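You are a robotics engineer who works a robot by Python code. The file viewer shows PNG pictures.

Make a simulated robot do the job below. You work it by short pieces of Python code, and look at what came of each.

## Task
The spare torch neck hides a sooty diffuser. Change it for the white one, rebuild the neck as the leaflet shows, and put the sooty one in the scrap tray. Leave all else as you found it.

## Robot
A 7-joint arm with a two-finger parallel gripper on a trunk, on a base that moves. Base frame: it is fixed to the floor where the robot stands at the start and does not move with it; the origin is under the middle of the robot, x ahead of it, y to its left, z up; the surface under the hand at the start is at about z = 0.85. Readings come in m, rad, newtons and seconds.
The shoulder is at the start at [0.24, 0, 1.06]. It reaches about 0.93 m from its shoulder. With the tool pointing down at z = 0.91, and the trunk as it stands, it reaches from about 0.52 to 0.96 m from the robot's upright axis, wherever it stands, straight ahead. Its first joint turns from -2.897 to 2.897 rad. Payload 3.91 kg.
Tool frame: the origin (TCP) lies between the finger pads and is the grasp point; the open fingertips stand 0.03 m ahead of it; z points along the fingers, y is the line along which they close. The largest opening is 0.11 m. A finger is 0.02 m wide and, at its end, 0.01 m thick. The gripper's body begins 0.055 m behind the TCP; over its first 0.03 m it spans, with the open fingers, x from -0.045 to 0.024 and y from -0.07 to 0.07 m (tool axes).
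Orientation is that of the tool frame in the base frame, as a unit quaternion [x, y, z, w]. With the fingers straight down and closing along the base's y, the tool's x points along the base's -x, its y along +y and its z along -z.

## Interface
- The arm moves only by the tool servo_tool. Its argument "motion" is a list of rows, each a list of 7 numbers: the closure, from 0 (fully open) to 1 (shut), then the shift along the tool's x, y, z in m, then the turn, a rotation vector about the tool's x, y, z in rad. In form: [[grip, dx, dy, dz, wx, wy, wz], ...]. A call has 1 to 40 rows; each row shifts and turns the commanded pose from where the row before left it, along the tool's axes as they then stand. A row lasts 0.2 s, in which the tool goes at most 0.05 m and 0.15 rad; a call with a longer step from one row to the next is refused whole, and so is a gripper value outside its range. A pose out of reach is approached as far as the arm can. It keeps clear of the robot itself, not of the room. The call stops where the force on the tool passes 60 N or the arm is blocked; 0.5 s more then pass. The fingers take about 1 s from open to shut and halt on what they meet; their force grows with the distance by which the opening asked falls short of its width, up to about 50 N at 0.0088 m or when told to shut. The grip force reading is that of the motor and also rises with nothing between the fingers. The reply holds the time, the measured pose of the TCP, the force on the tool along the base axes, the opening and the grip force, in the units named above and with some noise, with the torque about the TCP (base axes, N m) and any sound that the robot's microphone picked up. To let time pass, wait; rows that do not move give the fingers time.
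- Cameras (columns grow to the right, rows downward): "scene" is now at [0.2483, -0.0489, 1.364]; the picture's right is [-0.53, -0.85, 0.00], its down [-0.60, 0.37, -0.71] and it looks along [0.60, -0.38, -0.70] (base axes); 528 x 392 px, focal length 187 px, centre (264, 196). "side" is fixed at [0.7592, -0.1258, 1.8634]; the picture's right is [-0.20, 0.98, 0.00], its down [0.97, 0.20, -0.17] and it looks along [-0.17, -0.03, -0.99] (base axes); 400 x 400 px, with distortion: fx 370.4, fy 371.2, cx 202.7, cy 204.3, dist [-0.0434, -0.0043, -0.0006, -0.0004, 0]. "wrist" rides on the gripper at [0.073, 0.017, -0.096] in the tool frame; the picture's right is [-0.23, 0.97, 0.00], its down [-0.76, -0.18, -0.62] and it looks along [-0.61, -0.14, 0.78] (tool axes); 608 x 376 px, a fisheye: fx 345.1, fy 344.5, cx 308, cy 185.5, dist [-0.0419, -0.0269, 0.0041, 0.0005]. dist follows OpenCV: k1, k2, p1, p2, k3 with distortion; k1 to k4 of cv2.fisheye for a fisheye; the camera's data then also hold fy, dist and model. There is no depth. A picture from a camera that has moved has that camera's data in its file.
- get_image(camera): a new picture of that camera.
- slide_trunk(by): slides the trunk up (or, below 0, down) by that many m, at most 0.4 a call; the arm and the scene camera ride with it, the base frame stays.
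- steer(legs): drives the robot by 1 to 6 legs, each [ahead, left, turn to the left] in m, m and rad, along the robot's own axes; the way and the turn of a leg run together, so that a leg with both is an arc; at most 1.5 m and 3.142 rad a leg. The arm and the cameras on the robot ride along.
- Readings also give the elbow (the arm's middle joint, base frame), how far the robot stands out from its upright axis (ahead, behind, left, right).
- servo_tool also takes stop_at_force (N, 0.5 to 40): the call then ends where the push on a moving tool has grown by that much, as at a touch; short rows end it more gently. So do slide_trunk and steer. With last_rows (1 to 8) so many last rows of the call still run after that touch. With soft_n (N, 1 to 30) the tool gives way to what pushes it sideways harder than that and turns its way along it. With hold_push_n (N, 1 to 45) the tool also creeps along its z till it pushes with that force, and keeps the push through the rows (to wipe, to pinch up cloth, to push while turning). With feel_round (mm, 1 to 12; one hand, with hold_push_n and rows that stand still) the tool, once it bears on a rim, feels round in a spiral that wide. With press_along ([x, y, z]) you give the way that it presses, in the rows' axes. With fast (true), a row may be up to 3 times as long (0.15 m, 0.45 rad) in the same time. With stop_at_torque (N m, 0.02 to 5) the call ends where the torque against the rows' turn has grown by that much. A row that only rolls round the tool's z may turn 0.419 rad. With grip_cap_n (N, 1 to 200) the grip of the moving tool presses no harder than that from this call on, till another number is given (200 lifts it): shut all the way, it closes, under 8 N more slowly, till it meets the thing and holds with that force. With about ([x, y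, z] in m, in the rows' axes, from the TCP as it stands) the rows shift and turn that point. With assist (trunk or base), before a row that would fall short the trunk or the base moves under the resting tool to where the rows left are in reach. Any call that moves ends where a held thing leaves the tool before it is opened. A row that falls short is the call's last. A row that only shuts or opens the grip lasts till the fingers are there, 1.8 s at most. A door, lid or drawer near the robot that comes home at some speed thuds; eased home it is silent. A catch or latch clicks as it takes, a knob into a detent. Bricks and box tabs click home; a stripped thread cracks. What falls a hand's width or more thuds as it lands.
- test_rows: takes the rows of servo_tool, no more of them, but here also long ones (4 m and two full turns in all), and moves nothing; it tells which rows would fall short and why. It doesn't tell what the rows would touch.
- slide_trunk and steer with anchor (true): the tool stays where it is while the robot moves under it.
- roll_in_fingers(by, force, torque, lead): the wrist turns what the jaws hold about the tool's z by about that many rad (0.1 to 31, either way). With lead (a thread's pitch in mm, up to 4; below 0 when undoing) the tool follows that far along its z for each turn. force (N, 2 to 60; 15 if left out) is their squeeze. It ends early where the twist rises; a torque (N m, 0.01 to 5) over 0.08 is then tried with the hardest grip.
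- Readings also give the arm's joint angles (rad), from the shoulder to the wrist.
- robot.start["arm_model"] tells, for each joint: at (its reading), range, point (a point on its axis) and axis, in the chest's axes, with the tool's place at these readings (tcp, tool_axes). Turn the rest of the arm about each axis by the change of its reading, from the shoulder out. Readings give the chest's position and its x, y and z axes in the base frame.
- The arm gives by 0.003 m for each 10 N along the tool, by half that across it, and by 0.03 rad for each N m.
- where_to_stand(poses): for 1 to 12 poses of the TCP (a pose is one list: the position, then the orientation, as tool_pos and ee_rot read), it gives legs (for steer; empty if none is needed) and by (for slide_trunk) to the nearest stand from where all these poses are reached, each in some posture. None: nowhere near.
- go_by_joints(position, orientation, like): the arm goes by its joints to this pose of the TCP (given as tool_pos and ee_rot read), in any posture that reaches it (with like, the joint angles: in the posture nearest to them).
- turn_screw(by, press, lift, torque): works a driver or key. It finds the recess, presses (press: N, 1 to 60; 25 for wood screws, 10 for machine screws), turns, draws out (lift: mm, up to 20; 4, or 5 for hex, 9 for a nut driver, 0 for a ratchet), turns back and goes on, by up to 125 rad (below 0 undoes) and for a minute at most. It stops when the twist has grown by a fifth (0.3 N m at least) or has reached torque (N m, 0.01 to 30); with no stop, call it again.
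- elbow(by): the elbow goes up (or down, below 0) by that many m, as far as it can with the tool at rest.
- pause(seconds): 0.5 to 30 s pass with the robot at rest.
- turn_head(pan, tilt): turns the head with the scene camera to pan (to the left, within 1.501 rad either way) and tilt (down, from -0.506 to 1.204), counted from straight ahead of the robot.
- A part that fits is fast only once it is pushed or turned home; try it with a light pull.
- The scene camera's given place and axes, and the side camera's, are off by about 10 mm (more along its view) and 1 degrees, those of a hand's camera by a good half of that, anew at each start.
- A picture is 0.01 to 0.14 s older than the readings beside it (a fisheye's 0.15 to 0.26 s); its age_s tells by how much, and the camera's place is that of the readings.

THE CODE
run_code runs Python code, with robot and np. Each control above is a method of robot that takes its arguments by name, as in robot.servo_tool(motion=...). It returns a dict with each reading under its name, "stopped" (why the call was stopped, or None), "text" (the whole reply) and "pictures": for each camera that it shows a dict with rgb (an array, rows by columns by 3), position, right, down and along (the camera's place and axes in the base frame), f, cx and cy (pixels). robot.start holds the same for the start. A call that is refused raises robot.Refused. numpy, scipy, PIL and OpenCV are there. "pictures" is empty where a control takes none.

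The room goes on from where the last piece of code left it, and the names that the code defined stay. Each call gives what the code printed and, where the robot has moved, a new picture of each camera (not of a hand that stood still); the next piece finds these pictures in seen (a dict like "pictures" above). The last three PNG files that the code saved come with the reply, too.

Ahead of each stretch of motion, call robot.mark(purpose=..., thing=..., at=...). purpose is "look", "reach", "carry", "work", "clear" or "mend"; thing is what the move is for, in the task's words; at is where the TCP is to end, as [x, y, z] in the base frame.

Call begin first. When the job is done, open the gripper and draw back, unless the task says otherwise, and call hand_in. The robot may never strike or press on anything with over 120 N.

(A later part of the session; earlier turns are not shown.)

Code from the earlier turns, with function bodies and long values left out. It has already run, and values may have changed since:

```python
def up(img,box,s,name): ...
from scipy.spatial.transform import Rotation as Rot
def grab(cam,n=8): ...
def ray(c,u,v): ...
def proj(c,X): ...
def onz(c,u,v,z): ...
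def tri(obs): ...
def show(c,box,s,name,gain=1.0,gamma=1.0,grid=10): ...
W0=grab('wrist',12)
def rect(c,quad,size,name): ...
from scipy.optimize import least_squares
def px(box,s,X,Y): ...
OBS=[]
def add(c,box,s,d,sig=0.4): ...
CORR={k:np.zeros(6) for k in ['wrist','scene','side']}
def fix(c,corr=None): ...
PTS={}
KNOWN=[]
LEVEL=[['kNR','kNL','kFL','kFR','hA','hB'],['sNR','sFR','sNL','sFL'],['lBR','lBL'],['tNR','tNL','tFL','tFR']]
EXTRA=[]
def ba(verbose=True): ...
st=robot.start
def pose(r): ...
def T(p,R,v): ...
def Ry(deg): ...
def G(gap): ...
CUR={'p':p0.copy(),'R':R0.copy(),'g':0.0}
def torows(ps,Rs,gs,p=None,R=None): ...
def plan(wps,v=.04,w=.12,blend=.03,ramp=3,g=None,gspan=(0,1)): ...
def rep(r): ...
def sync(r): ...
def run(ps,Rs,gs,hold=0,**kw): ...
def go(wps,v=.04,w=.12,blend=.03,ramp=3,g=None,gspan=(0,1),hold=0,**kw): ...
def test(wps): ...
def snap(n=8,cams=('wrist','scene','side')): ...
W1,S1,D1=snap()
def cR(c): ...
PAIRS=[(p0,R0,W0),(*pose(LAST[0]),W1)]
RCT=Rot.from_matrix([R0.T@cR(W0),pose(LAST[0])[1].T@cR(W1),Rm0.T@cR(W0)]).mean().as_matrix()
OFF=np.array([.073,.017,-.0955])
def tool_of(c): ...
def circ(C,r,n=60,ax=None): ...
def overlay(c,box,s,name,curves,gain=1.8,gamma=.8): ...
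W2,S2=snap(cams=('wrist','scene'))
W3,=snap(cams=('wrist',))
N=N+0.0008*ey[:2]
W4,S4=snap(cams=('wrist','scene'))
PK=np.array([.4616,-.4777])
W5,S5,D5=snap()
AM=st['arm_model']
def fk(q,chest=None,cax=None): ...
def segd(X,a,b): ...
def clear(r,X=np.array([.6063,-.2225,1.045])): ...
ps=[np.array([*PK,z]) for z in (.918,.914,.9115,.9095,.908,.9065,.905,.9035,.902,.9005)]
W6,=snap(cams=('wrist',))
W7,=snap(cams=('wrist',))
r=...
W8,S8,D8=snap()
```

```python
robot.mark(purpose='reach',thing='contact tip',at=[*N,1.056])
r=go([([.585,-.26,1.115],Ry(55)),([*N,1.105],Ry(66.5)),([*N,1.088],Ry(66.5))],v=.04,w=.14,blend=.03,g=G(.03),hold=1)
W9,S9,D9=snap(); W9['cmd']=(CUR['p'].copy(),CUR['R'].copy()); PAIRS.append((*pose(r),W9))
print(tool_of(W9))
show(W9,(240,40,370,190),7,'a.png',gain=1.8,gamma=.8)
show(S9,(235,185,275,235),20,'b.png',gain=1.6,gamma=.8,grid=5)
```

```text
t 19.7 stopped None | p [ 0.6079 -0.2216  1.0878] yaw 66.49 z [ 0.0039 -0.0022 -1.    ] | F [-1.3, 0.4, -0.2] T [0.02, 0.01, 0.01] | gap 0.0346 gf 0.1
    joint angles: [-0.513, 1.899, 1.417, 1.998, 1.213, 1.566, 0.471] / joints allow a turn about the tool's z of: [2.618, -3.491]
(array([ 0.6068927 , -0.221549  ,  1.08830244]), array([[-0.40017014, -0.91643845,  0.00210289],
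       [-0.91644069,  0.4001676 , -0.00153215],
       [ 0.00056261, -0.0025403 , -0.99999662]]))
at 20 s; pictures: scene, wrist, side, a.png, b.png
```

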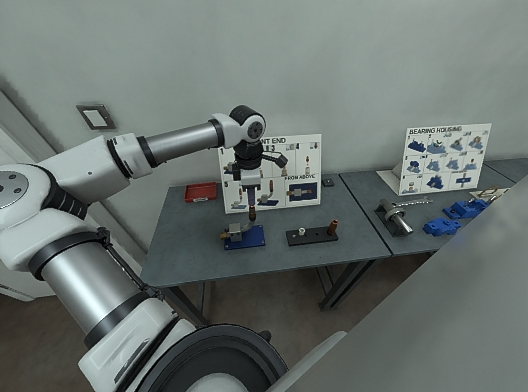

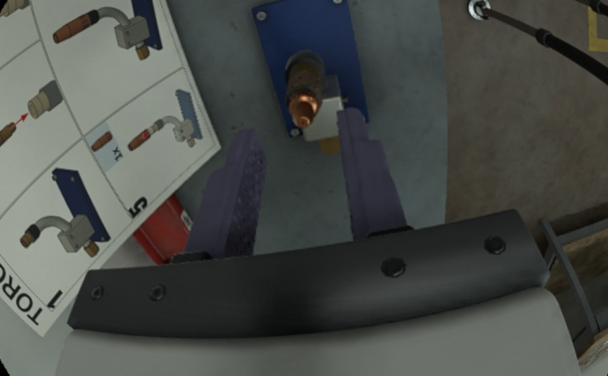

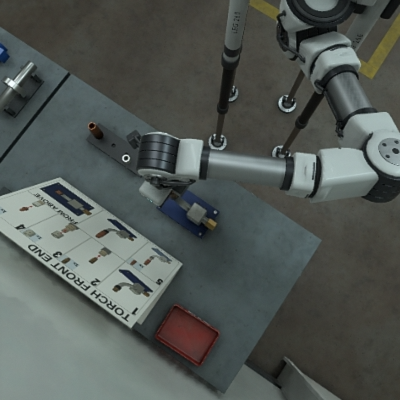

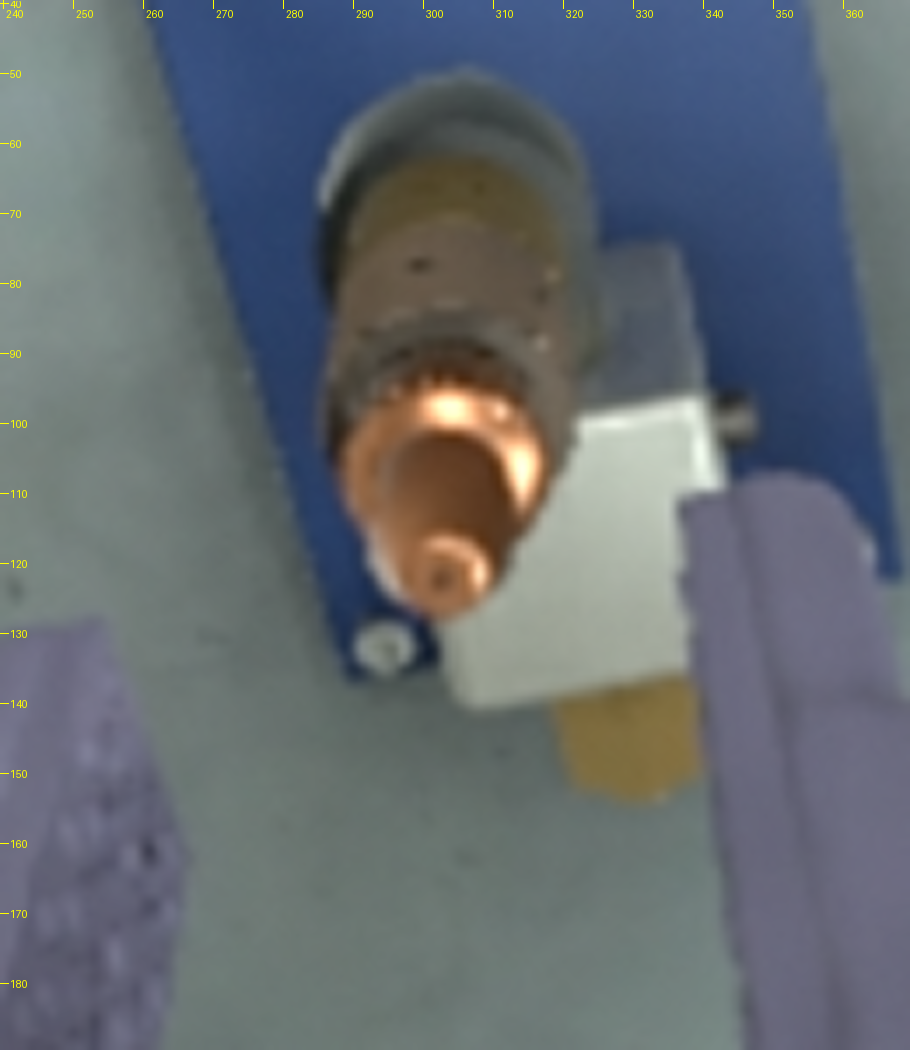

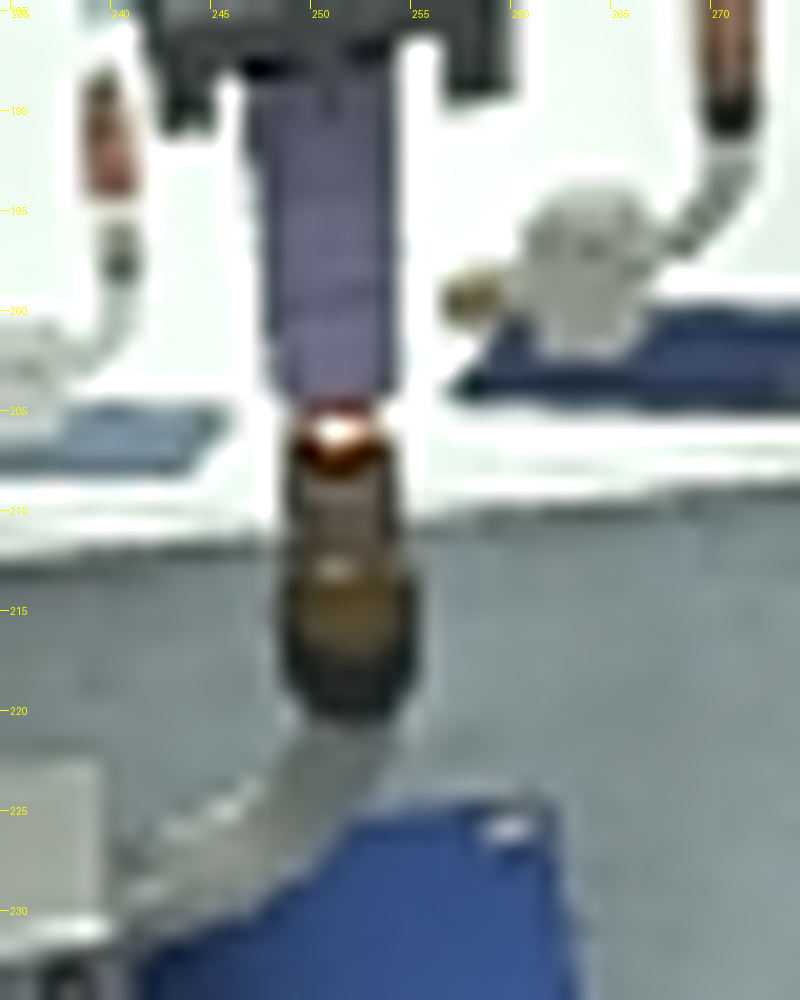

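```python
DOFF=np.array([-.0004,.0008,-.0003])   # true = commanded + DOFF (first guess)
def setpose(c,r=None,cmd=None):
    ps=[tool_of(c)[0],c['tp']]; Rs=[tool_of(c)[1],c['tR'],c['tR']]
    if cmd is not None: ps.append(cmd[0]+DOFF)
    c['P']=np.mean(ps,0); c['Q']=Rot.from_matrix(Rs).mean().as_matrix(); c['d']=np.zeros(6)
for c in (W0,W1,W2,W3,W4,W5,W7,W8,W9): setpose(c,cmd=c.get('cmd'))
def fix(c,corr=None,d=None):
    p=(corr or CORR)[c['name']]
    if c['name']=='wrist':
        if 'P' not in c: setpose(c,cmd=c.get('cmd'))
        d=c['d'] if d is None else d
        Q=Rot.from_rotvec(d[3:]).as_matrix()@c['Q']; pos=c['P']+d[:3]+Q@OFF; R=Q@RCT
    else: R=cR(c); pos=np.array(c['position'])
    R2=R@Rot.from_rotvec(p[3:6]).as_matrix()
    q=dict(c); q['position']=pos+R@p[:3]; q['right'],q['down'],q['along']=R2.T
    return q
def toolcam(corr=None):
    c=dict(W0); c['P']=np.zeros(3); c['Q']=np.eye(3); c['d']=np.zeros(6); return fix(c,corr)
def vpose(c): return c['P']+c['d'][:3],Rot.from_rotvec(c['d'][3:]).as_matrix()@c['Q']
FING=[((1,1,.055),(421,96.3)),((-1,1,.055),(423,134)),((1,-1,.055),(180.5,146.3)),((-1,-1,.055),(195.5,177.5))]
for v,XY in (((1,1,.025),(785,484)),((1,-1,.025),(265,591)),((-1,-1,.025),(324,737))): FING.append((v,px((180,0),4.5,*XY)))
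for v,XY in (((1,1,.018),(708,240)),((1,-1,.018),(203,350))): FING.append((v,px((220,70),6,*XY)))
KNOWN[:]=[k for k in KNOWN if k[0]['name']!='wrist']
FP=np.array([.009,0.,.03])
def ba(verbose=True,only=None):
    names=sorted({o[1] for o in OBS})
    for n in names:
        if n not in PTS: PTS[n]=tri([(fix(o[0]),*o[2]) for o in OBS if o[1]==n])[0]
    cams=['wrist','scene','side']; V=[]
    for o in OBS:
        if not any(o[0] is v for v in V): V.append(o[0])
    WV=[v for v in V if v['name']=='wrist']
    for v in WV:
        if 'P' not in v: setpose(v,cmd=v.get('cmd'))
    byv=[([names.index(o[1]) for o in OBS if o[0] is v],np.array([o[2] for o in OBS if o[0] is v]),np.array([o[3] for o in OBS if o[0] is v])) for v in V]
    nP=len(names); x0=np.concatenate([CORR[k] for k in cams]+[PTS[n] for n in names]+[v['d'] for v in WV]+[FP])
    sg={'wrist':[.0035]*3+[.006]*3,'scene':[.007,.007,.012]+[.01]*3,'side':[.007,.007,.012]+[.01]*3}
    def unpack(x): return {k:x[6*i:6*i+6] for i,k in enumerate(cams)},x[18:18+3*nP].reshape(-1,3),{id(v):x[18+3*nP+6*i:24+3*nP+6*i] for i,v in enumerate(WV)},x[-3:]
    def res(x,split=False):
        co,X,dv,fp=unpack(x); r=[]; pt=dict(zip(names,X))
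        for v,(ix,uv,s) in zip(V,byv): r.append(((proj(fix(v,co,dv.get(id(v))),X[ix])-uv)/s[:,None]).ravel())
        if split: return r
        for c,Y,uv,s in KNOWN: r.append((proj(fix(c,co),Y)[0]-uv)/s)
        r.append(((proj(toolcam(co),[[a*fp[0],b*(h+fp[1]),fp[2]] for (a,b,h),_ in FING])-np.array([u for _,u in FING]))/.8).ravel())
        r.append((fp-[.0095,0,.03])/[.001,.0007,.0007])
        for k in cams: r.append(co[k]/sg[k])
        for v in WV: r.append(dv[id(v)]/np.array([.0005]*3+[.002]*3))
        for L in LEVEL:
            z=np.array([pt[n][2] for n in L]); r.append((z-z.mean())/.0003)
        for f in EXTRA: r.append(np.atleast_1d(f(pt,co,dv)))
        return np.concatenate(r)
    s=least_squares(res,x0,loss='soft_l1',x_scale=.001)
    co,X,dv,fp=unpack(s.x); CORR.update(co); PTS.update(zip(names,X)); FP[:]=fp
    for v in WV: v['d']=dv[id(v)].copy()
    sd=np.sqrt(np.diag(np.linalg.pinv(s.jac.T@s.jac)))
    if verbose:
        print('cost',round(s.cost,1),len(s.fun),'finger',np.round(fp,4))
        for i,k in enumerate(cams): print(k,np.round(co[k],4),np.round(sd[6*i:6*i+6],4))
        for i,n in enumerate(names):
            if only is None or n in only: print(n,np.round(PTS[n],4),np.round(sd[18+3*i:21+3*i],4))
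        for v in WV: print('view',np.round(vpose(v)[0],4),np.round(v['d']*1000,1),'minus cmd',np.round((vpose(v)[0]-v['cmd'][0])*1000,1) if 'cmd' in v else '')
        for v,(ix,uv,sg_),rr in zip(V,byv,res(s.x,True)):
            for i,a,b in zip(ix,rr.reshape(-1,2),sg_):
                if np.abs(a).max()>2: print('big',v['name'],[j for j,w in enumerate(V) if w is v],names[i],np.round(a*b,1))
add(W5,(230,20),3.5,dict(kNR=(47,173),kNL=(1183,42),kFL=(1163,338),hA=(592,256),hB=(862,219),peg=(1102,215),wd=(985,337)),.5)
add(W7,(220,30),3.5,dict(kNR=(56,188),kNL=(1287,43),kFL=(1255,357),hA=(664,276),hB=(956,236),peg=(1205,231),wd=(1086,368)),.5)
add(W8,(220,0),4.5,dict(kNR=(188,153),kFL=(1301,319),hA=(688,227),hB=(952,192),peg=(1204,184),wd=(1073,289)),.5)
add(W1,(260,40),11,dict(tip=(445,822)),.25); add(W2,(220,70),6,dict(tip=(478,923)),.3); add(W3,(220,70),6,dict(tip=(458,926)),.3); add(W9,(240,40),7,dict(tip=(442,578),sFL=(384,648)),.3)
def blob(c,name,rad,sign):
    uv=proj(fix(c),PTS[name])[0]; g=c['avg'].mean(2) if sign<0 else c['avg'][:,:,0]
    for it in range(4):
        Y,X=np.mgrid[:g.shape[0],:g.shape[1]]; m=np.hypot(X-uv[0],Y-uv[1])<rad
        ring=m&(np.hypot(X-uv[0],Y-uv[1])>rad-1.5); bg=np.median(g[ring]); a=(g-bg)*sign; top=np.percentile(a[m],85)
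        w=np.clip(a/(.6*top)-.3,0,1)*m; uv=np.array([(w*X).sum(),(w*Y).sum()])/w.sum()
    return uv
for c,nm,rad,sg_ in ((W2,'sNR',8,1),(W2,'hA',8,-1),(W2,'peg',7,1),(W3,'sNR',8,1),(W3,'hA',8,-1),(W4,'sNR',8,1),(W4,'hA',7,-1),(W9,'sFR',7,1),(W8,'sNR',6,1),(W8,'sFR',6,1)):
    uv=blob(c,nm,rad,sg_); print(nm,np.round(uv,1),np.round(uv-proj(fix(c),PTS[nm])[0],1))
    if nm!='peg': OBS.append((c,nm,uv,.5))
OBS.append((W9,'lBL',np.array([221.,146.]),1.))
EXTRA[:]=[lambda pt,co,dv:(pt['tip'][:2]-pt['noz'][:2])/.0002,
          lambda pt,co,dv:((Rot.from_rotvec(dv[id(W3)][3:]).as_matrix()@W3['Q'])[:,1]@(np.r_[pt['tip'][:2],1.01]-W3['P']-dv[id(W3)][:3]))/.0002]
ba()
```

```text
sNR [252.2  23. ] [ 1.4 -0.3]
hA [ 64.1 104.1] [ 0.4 -0.5]
peg [123.7  76.4] [ 0.6 -0.7]
sNR [251.1  23.1] [ 1.3 -0.6]
hA [ 63.4 104.2] [-0.1 -0.1]
sNR [255.5  17.7] [ 0.4 -0.2]
hA [75.1 93.8] [-0.8  0.6]
sFR [260.9  15.4] [0.8 2. ]
sNR [583.3  33. ] [0.4 0.4]
sFR [579.5 104.1] [0.5 4.4]
cost 37.4 320 finger [0.0096 0.0007 0.0302]
wrist [ 0.0034  0.002  -0.0063  0.0028  0.0036 -0.004 ] [0.0003 0.0006 0.001  0.0022 0.0016 0.0016]
scene [-0.0028  0.0002 -0.0077 -0.0057  0.     -0.0131] [0.0017 0.0021 0.0017 0.004  0.0028 0.0028]
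side [ 0.0046  0.0025  0.0061 -0.0097  0.0024  0.0093] [0.0028 0.0031 0.0029 0.0034 0.003  0.0027]
hA [ 0.4826 -0.43    0.864 ] [0.0005 0.0004 0.0012]
hB [ 0.5006 -0.3888  0.864 ] [0.0005 0.0004 0.0012]
kFL [ 0.5555 -0.3365  0.864 ] [0.0006 0.0005 0.0012]
kFR [ 0.4801 -0.51    0.8639] [0.0007 0.0007 0.0012]
kNL [ 0.5013 -0.3129  0.8639] [0.0005 0.0005 0.0012]
kNR [ 0.4259 -0.4864  0.8639] [0.0005 0.0006 0.0012]
lBL [ 0.7661 -0.1743  0.8515] [0.0016 0.0008 0.0027]
lBR [ 0.5986 -0.562   0.8515] [0.0014 0.0018 0.0027]
noz [ 0.6057 -0.222   1.0497] [0.0004 0.0003 0.001 ]
peg [ 0.5184 -0.3475  0.8709] [0.0005 0.0004 0.0012]
sFL [ 0.679  -0.144   0.8661] [0.0008 0.0006 0.0014]
sFR [ 0.6265 -0.2646  0.8662] [0.0007 0.0005 0.0014]
sNL [ 0.6132 -0.1151  0.8661] [0.0009 0.0008 0.0014]
sNR [ 0.5603 -0.2362  0.866 ] [0.0005 0.0004 0.0013]
tFL [ 1.0091 -0.0815  0.8741] [0.003  0.0022 0.0029]
tFR [ 0.9603 -0.2088  0.8741] [0.0027 0.0023 0.0029]
tNL [ 0.9184 -0.0457  0.8741] [0.0026 0.0017 0.0029]
tNR [ 0.8671 -0.1739  0.8741] [0.0024 0.0014 0.0028]
tip [ 0.6056 -0.222   1.0448] [0.0004 0.0003 0.0009]
wd [ 0.5168 -0.3817  0.8839] [0.0005 0.0004 0.0012]
view [ 0.4753 -0.2871  1.2259] [ 0.1  0.2  0.3  0.1 -0.7 -0.6] minus cmd 
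view [ 0.6071 -0.2228  1.0947] [ 0.1  0.1  0.6 -0.5  0.1  0. ] minus cmd 
view [ 0.4611 -0.4766  0.9239] [-0.3  0.   1.7  0.3  0.2  1.2] minus cmd [-0.5  1.1  1.9]
view [ 0.461  -0.4771  0.9043] [ 0.2 -0.  -0.5 -0.1  0.  -0.5] minus cmd [-0.6  0.6 -0.9]
view [ 0.4614 -0.4766  1.0033] [ 0.3  0.4 -0.9 -0.1  0.3  0.1] minus cmd [-0.2  1.1 -1.9]
view [ 0.6057 -0.2232  1.0205] [-0.1 -0.3  0.3 -0.   0.6  0.3] minus cmd 
view [ 0.606  -0.2221  1.0207] [-0.2 -0.2 -0.5 -0.8 -0.4  0.3] minus cmd 
view [ 0.607  -0.2218  1.0879] [ 0.1 -0.2 -0.1 -0.6  0.3  0.4] minus cmd [ 0.7  0.7 -0.1]
view [ 0.6061 -0.222   1.0464] [-0.   0.1 -0.2  1.2 -0.3 -0.3] minus cmd 
big wrist [6] sFR [-0.3 -2.8]
at 20 s; pictures: none, as the robot has not moved
```

```python
t=PTS['tip']; C=lambda z,r:circ([t[0],t[1],z],r,40)
def ring_from(c,box,s,near,left,right,axis):
    """height and radius of a ring on a vertical axis from its near, left and right image points"""
    cf=fix(c); tg=[np.array(px(box,s,*a)) for a in (near,left,right)]
    def f(x):
        uv=proj(cf,circ([axis[0],axis[1],x[0]],x[1],200)); return [uv[:,1].min()-tg[0][1],(uv[:,0].max()-uv[:,0].min())-(tg[2][0]-tg[1][0])]
    return least_squares(f,[1.02,.008]).x
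B=(240,40)
print('collar top',ring_from(W9,B,7,(445,380),(341,470),(549,470),t))
print('collar bottom',ring_from(W9,B,7,(445,352),(345,470),(547,470),t))
print('body foot',ring_from(W9,B,7,(445,430),(381,490),(510,490),t))
print('diffuser top',ring_from(W9,B,7,(450,308),(322,420),(577,420),t))
print('diffuser bottom',ring_from(W9,B,7,(455,216),(335,330),(567,330),t))
print('brass foot',ring_from(W9,B,7,(455,155),(343,260),(562,260),t))
print('black top',ring_from(W9,B,7,(455,120),(315,260),(598,260),t))
cv=[C(1.0448,.003),C(1.027,.0045),C(1.025,.0075),C(1.019,.0075),C(1.019,.009),C(.999,.009),C(.978,.009),C(.978,.013)]
overlay(W9,(265,40,345,140),11,'a.png',cv)
overlay(S5,(238,168,262,204),28,'b.png',cv,gain=1.6)
show(W9,(0,40,90,170),8,'c.png',gain=1.8,gamma=.9)
```

```text
collar top [1.02828718 0.00763697]
collar bottom [1.0228425  0.00761609]
body foot [1.03064917 0.00468015]
diffuser top [1.01924846 0.00978396]
diffuser bottom [0.99776299 0.0098168 ]
brass foot [0.98095779 0.00995038]
black top [0.97962832 0.01293353]
at 20 s; pictures: a.png, b.png, c.png
```

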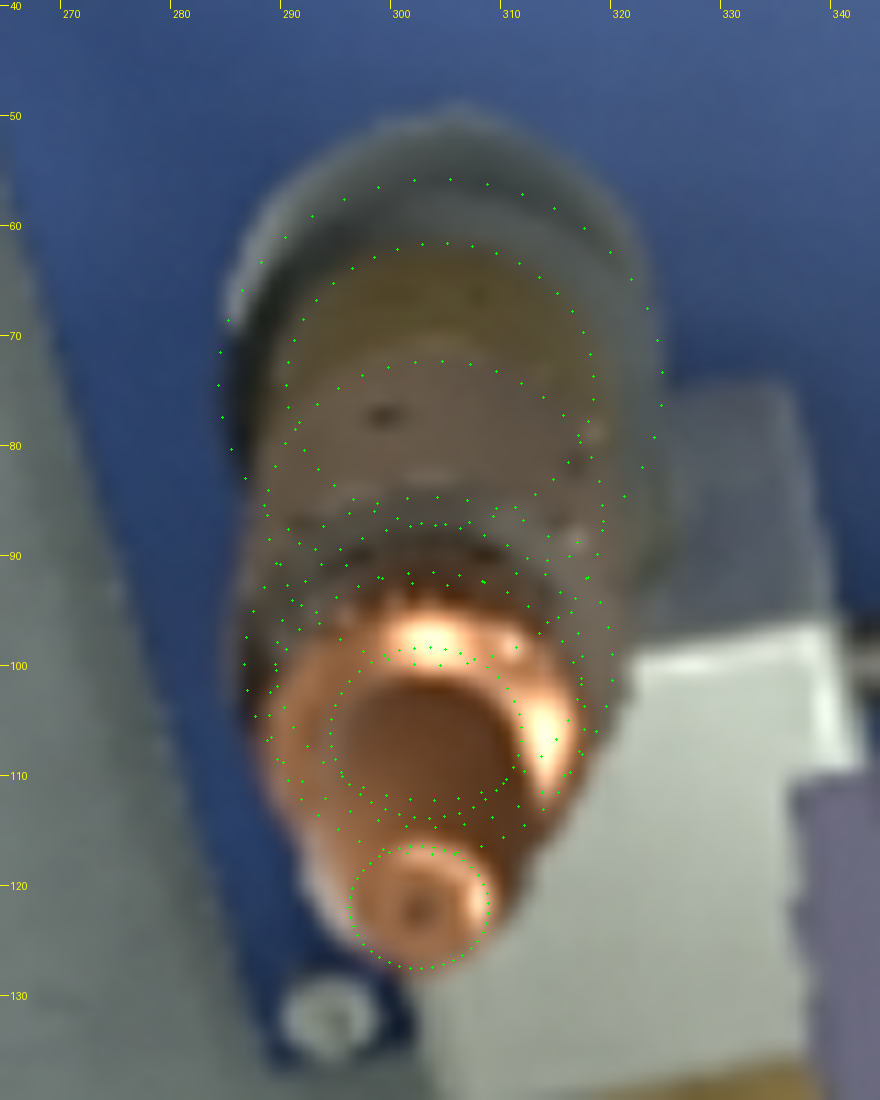

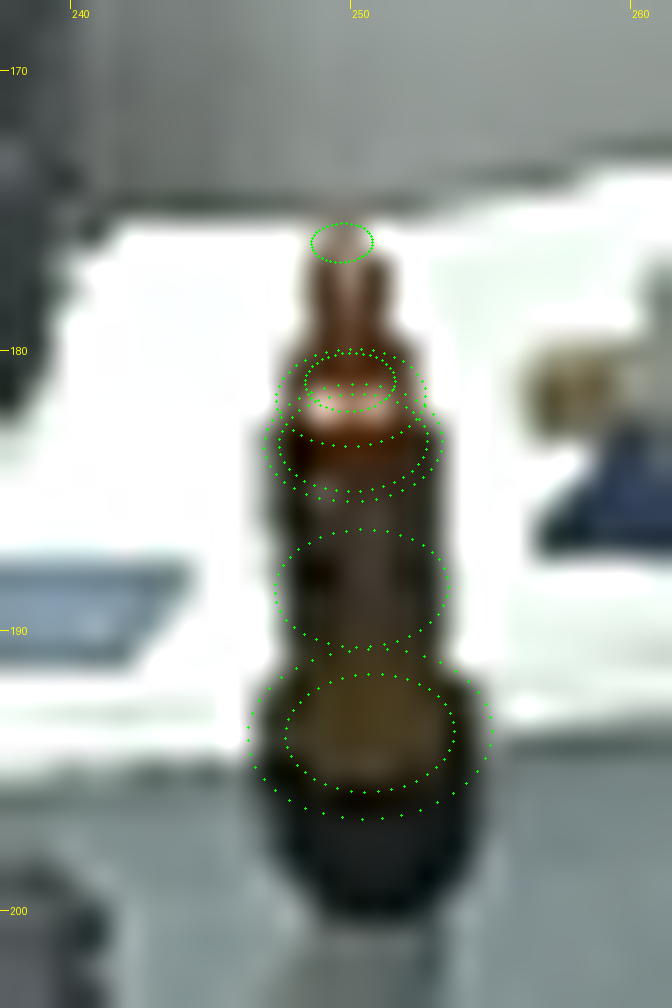

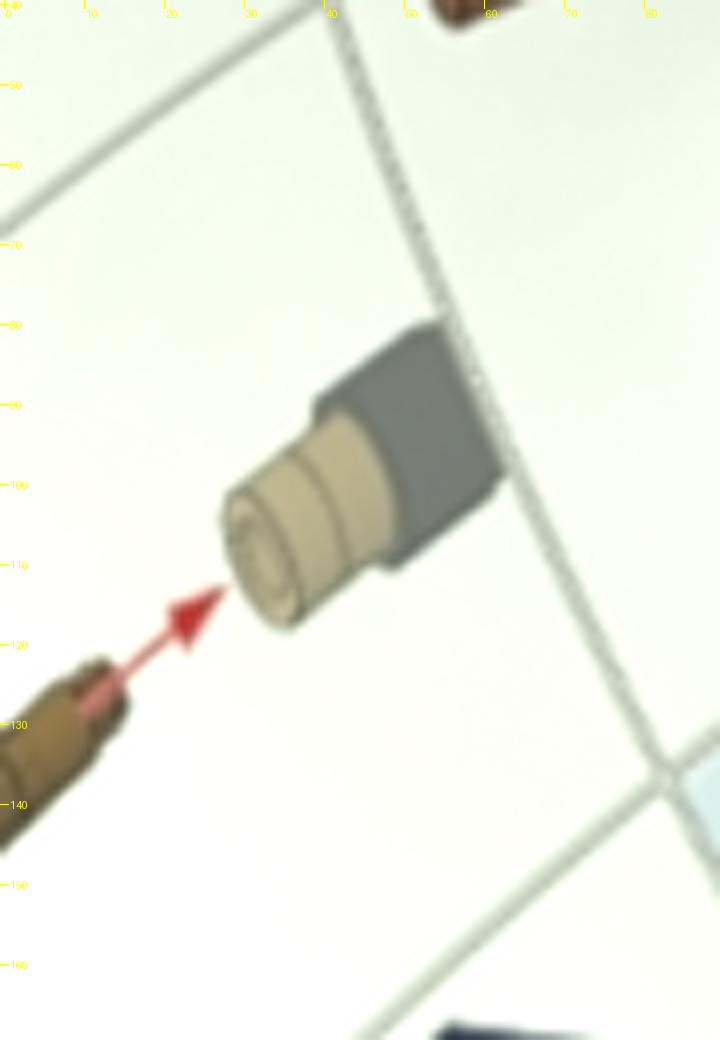

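```python
_plan=plan
def plan(wps,v=.04,w=.12,blend=.03,ramp=3,g=None,gspan=(0,1)):
    ps,Rs,gs=_plan(wps,v,w,blend,ramp,None,gspan)
    if g is not None:
        k=int(gspan[0]*len(gs)); gs=gs[:k]+[g]*(len(gs)-k)   # one order to the fingers, given on the way
    return ps,Rs,gs
NC=np.array([.6050,-.2227])
r=go([([*NC,1.075],Ry(66.5)),([*NC,1.053],Ry(66.5))],v=.015,g=G(.024),hold=2)
W10,S10=snap(cams=('wrist','scene')); W10['cmd']=(CUR['p'].copy(),CUR['R'].copy())
cv=[C(1.0448,.003),C(1.030,.0047),C(1.028,.0076),C(1.0225,.0076),C(1.019,.0097),C(.998,.0097),C(.979,.0099),C(.979,.013)]
overlay(W10,(250,65,350,185),9,'a.png',cv)
show(W10,(250,65,350,185),9,'b.png',gain=1.8,gamma=.8)
print(vpose(W10)[0])
```

```text
t 21.2 stopped None | p [ 0.6054 -0.2231  1.0528] yaw 66.49 z [ 0.0039 -0.0022 -1.    ] | F [0.2, -0.4, 0.3] T [0.02, 0.0, 0.05] | gap 0.0244 gf 0.0
    mean force: [-0.49, 0.01, -0.16] / joint angles: [-0.508, 1.861, 1.482, 2.037, 1.276, 1.517, 0.449] / joints allow a turn about the tool's z of: [2.618, -3.491]
[ 0.6051254  -0.22291684  1.05262801]
at 21 s; pictures: scene, wrist, side, a.png, b.png
```

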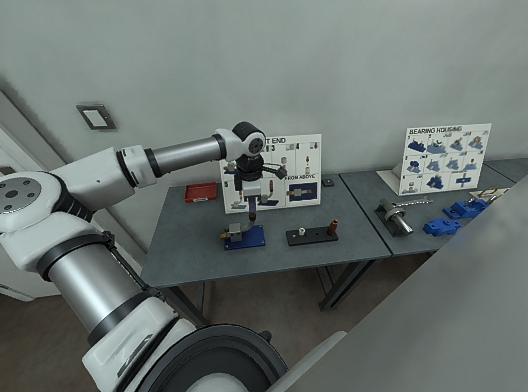

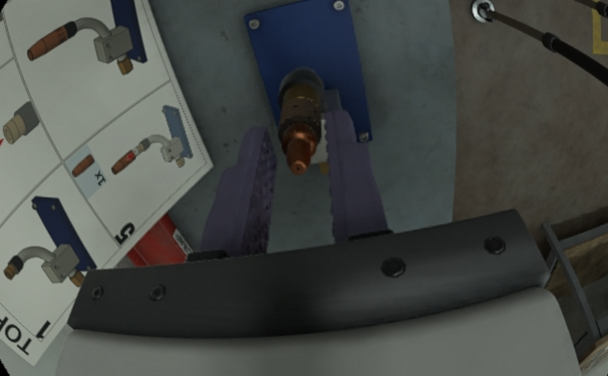

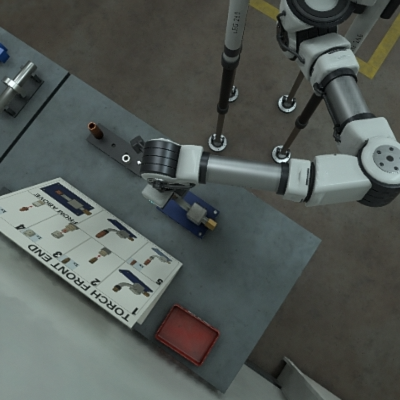

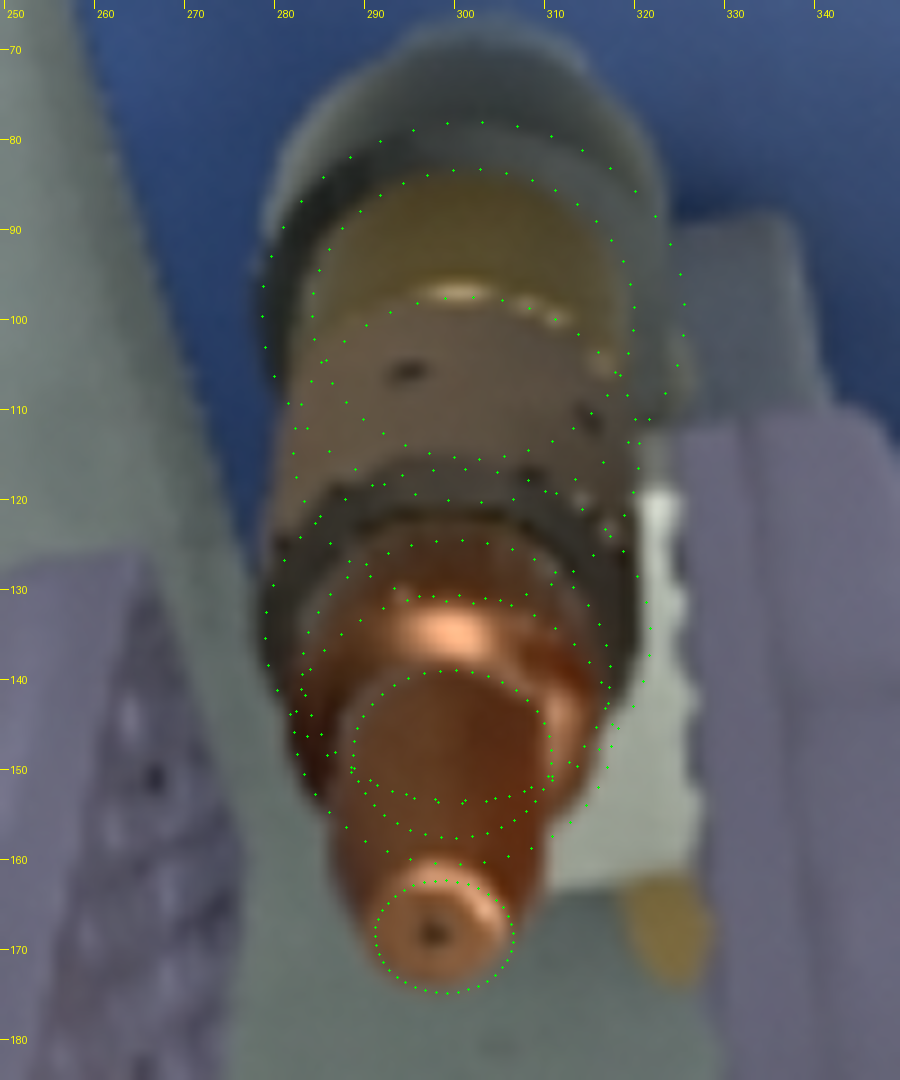

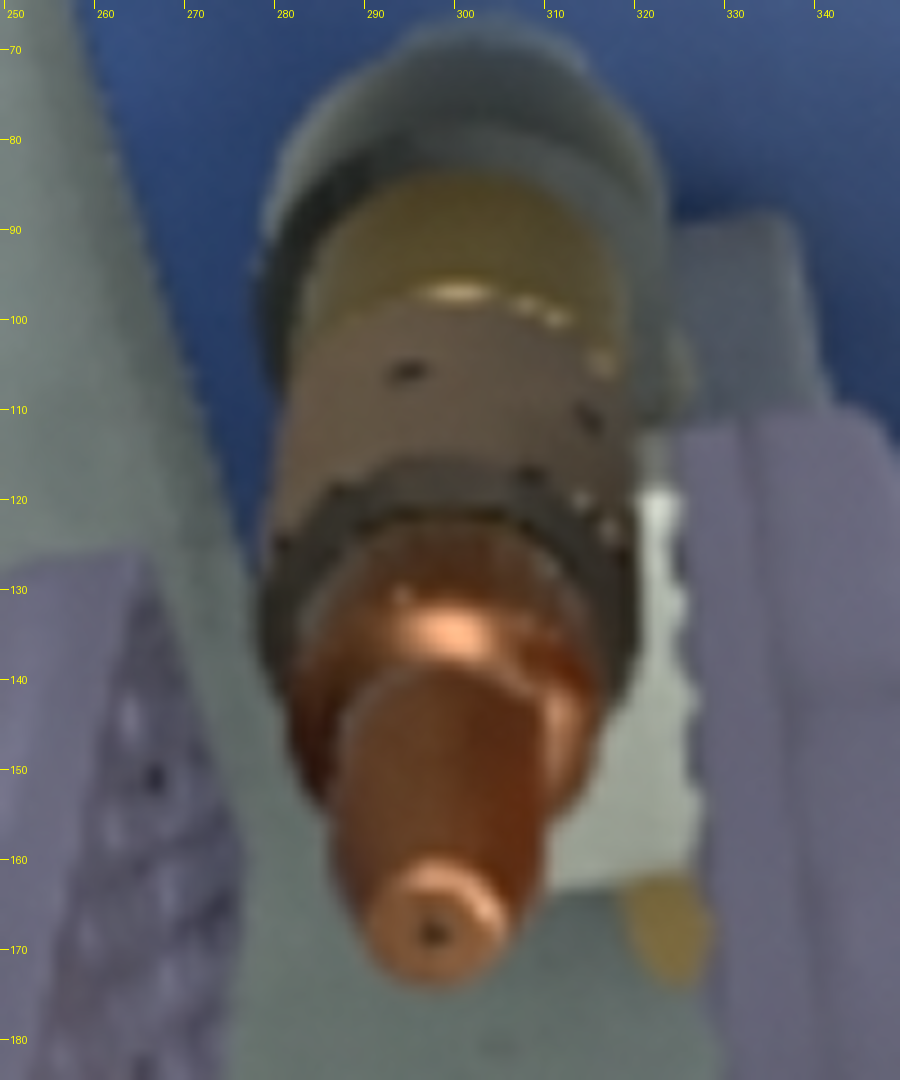

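```python
add(W10,(250,65),9,dict(tip=(434,933)),.3)
for nm,rad in (('sFR',8),('sNR',8),('sNL',7)):
    uv=blob(W10,nm,rad,1); print(nm,np.round(uv,1),np.round(uv-proj(fix(W10),PTS[nm])[0],1)); OBS.append((W10,nm,uv,.5))
OBS[:]=[o for o in OBS if not (o[0] is W8 and o[1]=='sFR')]
ba(only=['tip','hA','wd'])
p,R=vpose(W10); print('tip in tool',R.T@(PTS['tip']-p),'axis at the fingertips',R.T@(np.r_[PTS['tip'][:2],1.024]-p))
print('collar bottom',ring_from(W10,(250,65),9,(448,520),(287,720),(606,720),PTS['tip']))
print('diffuser top',ring_from(W10,(250,65),9,(450,453),(255,620),(643,620),PTS['tip']))
```

```text
sFR [253.7  23.6] [-0.7 -0.9]
sNR [338.5   4.9] [-0.5 -0.5]
sNL [364.5 139.2] [0.6 1.3]
cost 35.0 332 finger [0.0095 0.0006 0.0302]
wrist [ 0.0034  0.002  -0.006   0.0028  0.0036 -0.0039] [0.0003 0.0006 0.0009 0.0022 0.0016 0.0015]
scene [-0.0027  0.0001 -0.0076 -0.0059 -0.0003 -0.0134] [0.0017 0.0021 0.0017 0.0039 0.0028 0.0027]
side [ 0.0045  0.0023  0.0058 -0.0099  0.0025  0.0091] [0.0028 0.0031 0.003  0.0033 0.003  0.0027]
hA [ 0.4828 -0.4301  0.8639] [0.0005 0.0004 0.0011]
tip [ 0.6058 -0.2221  1.0446] [0.0003 0.0003 0.0009]
wd [ 0.517  -0.3818  0.8837] [0.0005 0.0004 0.0012]
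view [ 0.4753 -0.2872  1.226 ] [ 0.1  0.2  0.4  0.1 -0.7 -0.3] minus cmd 
view [ 0.6072 -0.2228  1.0947] [ 0.2  0.   0.6 -0.6  0.2  0.2] minus cmd 
view [ 0.4612 -0.4766  0.924 ] [-0.3  0.   1.8  0.3  0.2  1.1] minus cmd [-0.4  1.1  2. ]
view [ 0.461  -0.4771  0.9044] [ 0.2 -0.  -0.4 -0.  -0.  -0.5] minus cmd [-0.6  0.6 -0.8]
view [ 0.4613 -0.4767  1.0035] [ 0.2  0.4 -0.6  0.1 -0.2 -0.4] minus cmd [-0.3  1.  -1.7]
view [ 0.6058 -0.2232  1.0205] [-0.1 -0.3  0.3 -0.2  0.5  0.3] minus cmd 
view [ 0.606  -0.2221  1.0207] [-0.2 -0.2 -0.6 -1.  -0.4  0.4] minus cmd 
view [ 0.607  -0.2221  1.0879] [ 0.1 -0.4 -0.1 -0.8  0.5  0.2] minus cmd [ 0.7  0.4 -0.1]
view [ 0.6061 -0.222   1.0464] [-0.   0.1 -0.2  1.1 -0.4 -0.2] minus cmd 
view [ 0.6051 -0.2226  1.0524] [-0.1  0.3 -0.2 -0.3 -0.1 -0.1] minus cmd [ 0.1  0.1 -0.6]
tip in tool [-0.00075921 -0.000425    0.00786615] axis at the fingertips [-0.00078592 -0.00034472  0.02844583]
collar bottom [1.02124365 0.00789338]
diffuser top [1.01775017 0.00978817]
at 21 s; pictures: none, as the robot has not moved
```

```python
pn=CUR['p']+CUR['R']@np.array([-.0007,-.0004,.0008]); print(pn)
r=run([pn],[CUR['R']],[CUR['g']])  if False else None
rows=torows([pn],[CUR['R']],[1.0])+[[1,0,0,0,0,0,0]]*5
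r=robot.servo_tool(motion=rows,grip_cap_n=35); CUR['p']=pn; CUR['g']=1.; rep(r)
print('F tool',CUR['R'].T@np.array(r['wrist_force']),CUR['R'].T@np.array(r['mean force']))
W11,=snap(cams=('wrist',)); W11['cmd']=(CUR['p'].copy(),CUR['R'].copy())
show(W11,(250,65,350,185),9,'b.png',gain=1.8,gamma=.8)
```

```text
[ 0.60564595 -0.22221756  1.0522    ]
t 22.5 stopped None | p [ 0.6054 -0.222   1.0515] yaw 66.49 z [ 0.0039 -0.0022 -1.    ] | F [-0.3, -0.5, 0.5] T [0.0, 0.01, -0.02] | gap 0.0133 gf 31.0
    mean force: [0.41, -0.21, 0.08] / joint angles: [-0.508, 1.859, 1.484, 2.037, 1.278, 1.515, 0.449] / joints allow a turn about the tool's z of: [2.618, -3.491]
F tool [ 0.57815476  0.07574349 -0.5       ] [ 0.0290955  -0.45973193 -0.08      ]
at 23 s; pictures: scene, wrist, side, b.png
```

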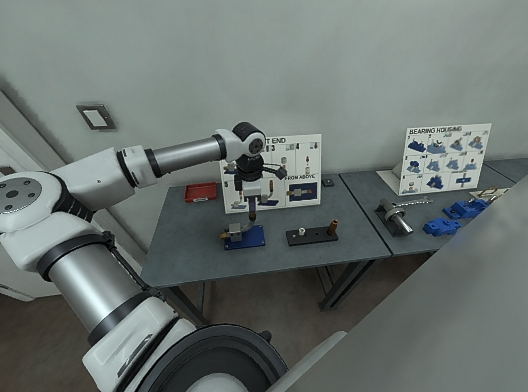

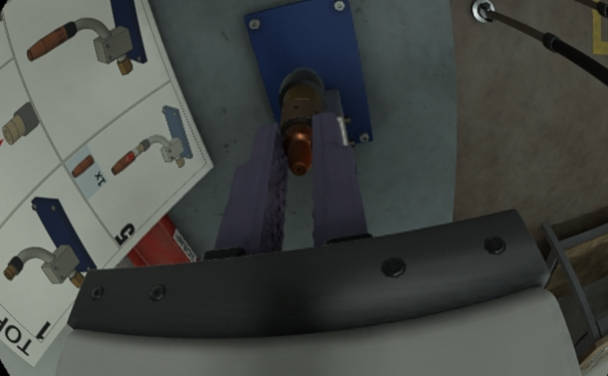

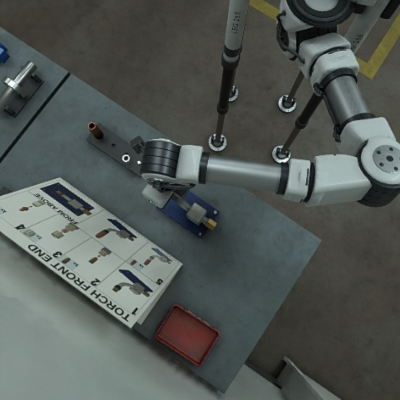

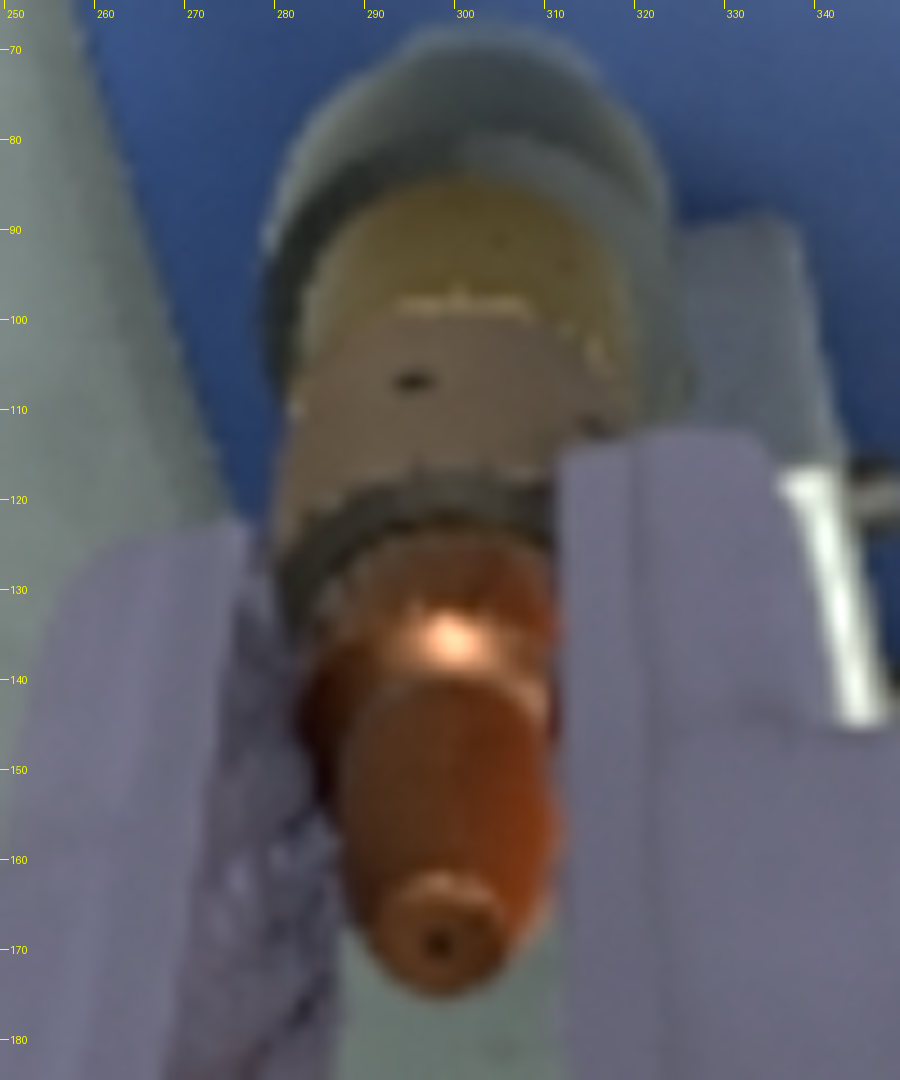

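```python
NC=CUR['p'][:2].copy(); ZT=CUR['p'][2]
robot.mark(purpose='work',thing='contact tip',at=[*NC,ZT+.004])
r=robot.roll_in_fingers(by=-19,force=25,torque=.5,lead=-1.0); rep(r); print(r['text'])
W12,S12=snap(cams=('wrist','scene'))
show(W12,(250,65,350,185),9,'b.png',gain=1.8,gamma=.8)
show(S12,(235,185,275,235),20,'a.png',gain=1.6,gamma=.8,grid=5)
```

```text
t 93.5 stopped None | p [ 0.6046 -0.2212  1.0562] yaw -113.41 z [-0.0005  0.0044 -1.    ] | F [-0.5, 0.4, 0.3] T [-0.01, 0.0, 0.02] | gap 0.0226 gf 0.0
    mean force: [-0.06, -0.11, 0.06] / joint angles: [-0.504, 2.162, 1.667, 2.028, 1.056, 1.251, -2.573] / fingers rolled: -18.85 / strokes: 7
t: 93.5
tool_pos: [0.6046, -0.2212, 1.0562]
ee_rot: [0.836, 0.549, 0.001, -0.002]
wrist_force: [-0.5, 0.4, 0.3]
mean force: [-0.06, -0.11, 0.06]
wrist_torque: [-0.01, 0.0, 0.02]
finger_gap: 0.0226
grip_force: 0.0
joint angles: [-0.504, 2.162, 1.667, 2.028, 1.056, 1.251, -2.573]
elbow: [0.5222, 0.1154, 1.3592]
trunk travel left (down, up): [-0.676, 0.006]
robot x, y, heading: [-0.0031, -0.0013, -0.004]
stands out: [0.676, 0.34, 0.34, 0.34]
chest position: [0.1398, 0.0004, 1.1605]
chest axes: [[1.0, 0.0, 0.0], [0.0, 1.0, 0.0], [0.0, 0.0, 1.0]]
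head pan, tilt: [-0.559, 0.778]
fingers rolled: -18.85
strokes: 7
at 94 s; pictures: scene, wrist, side, b.png, a.png
```

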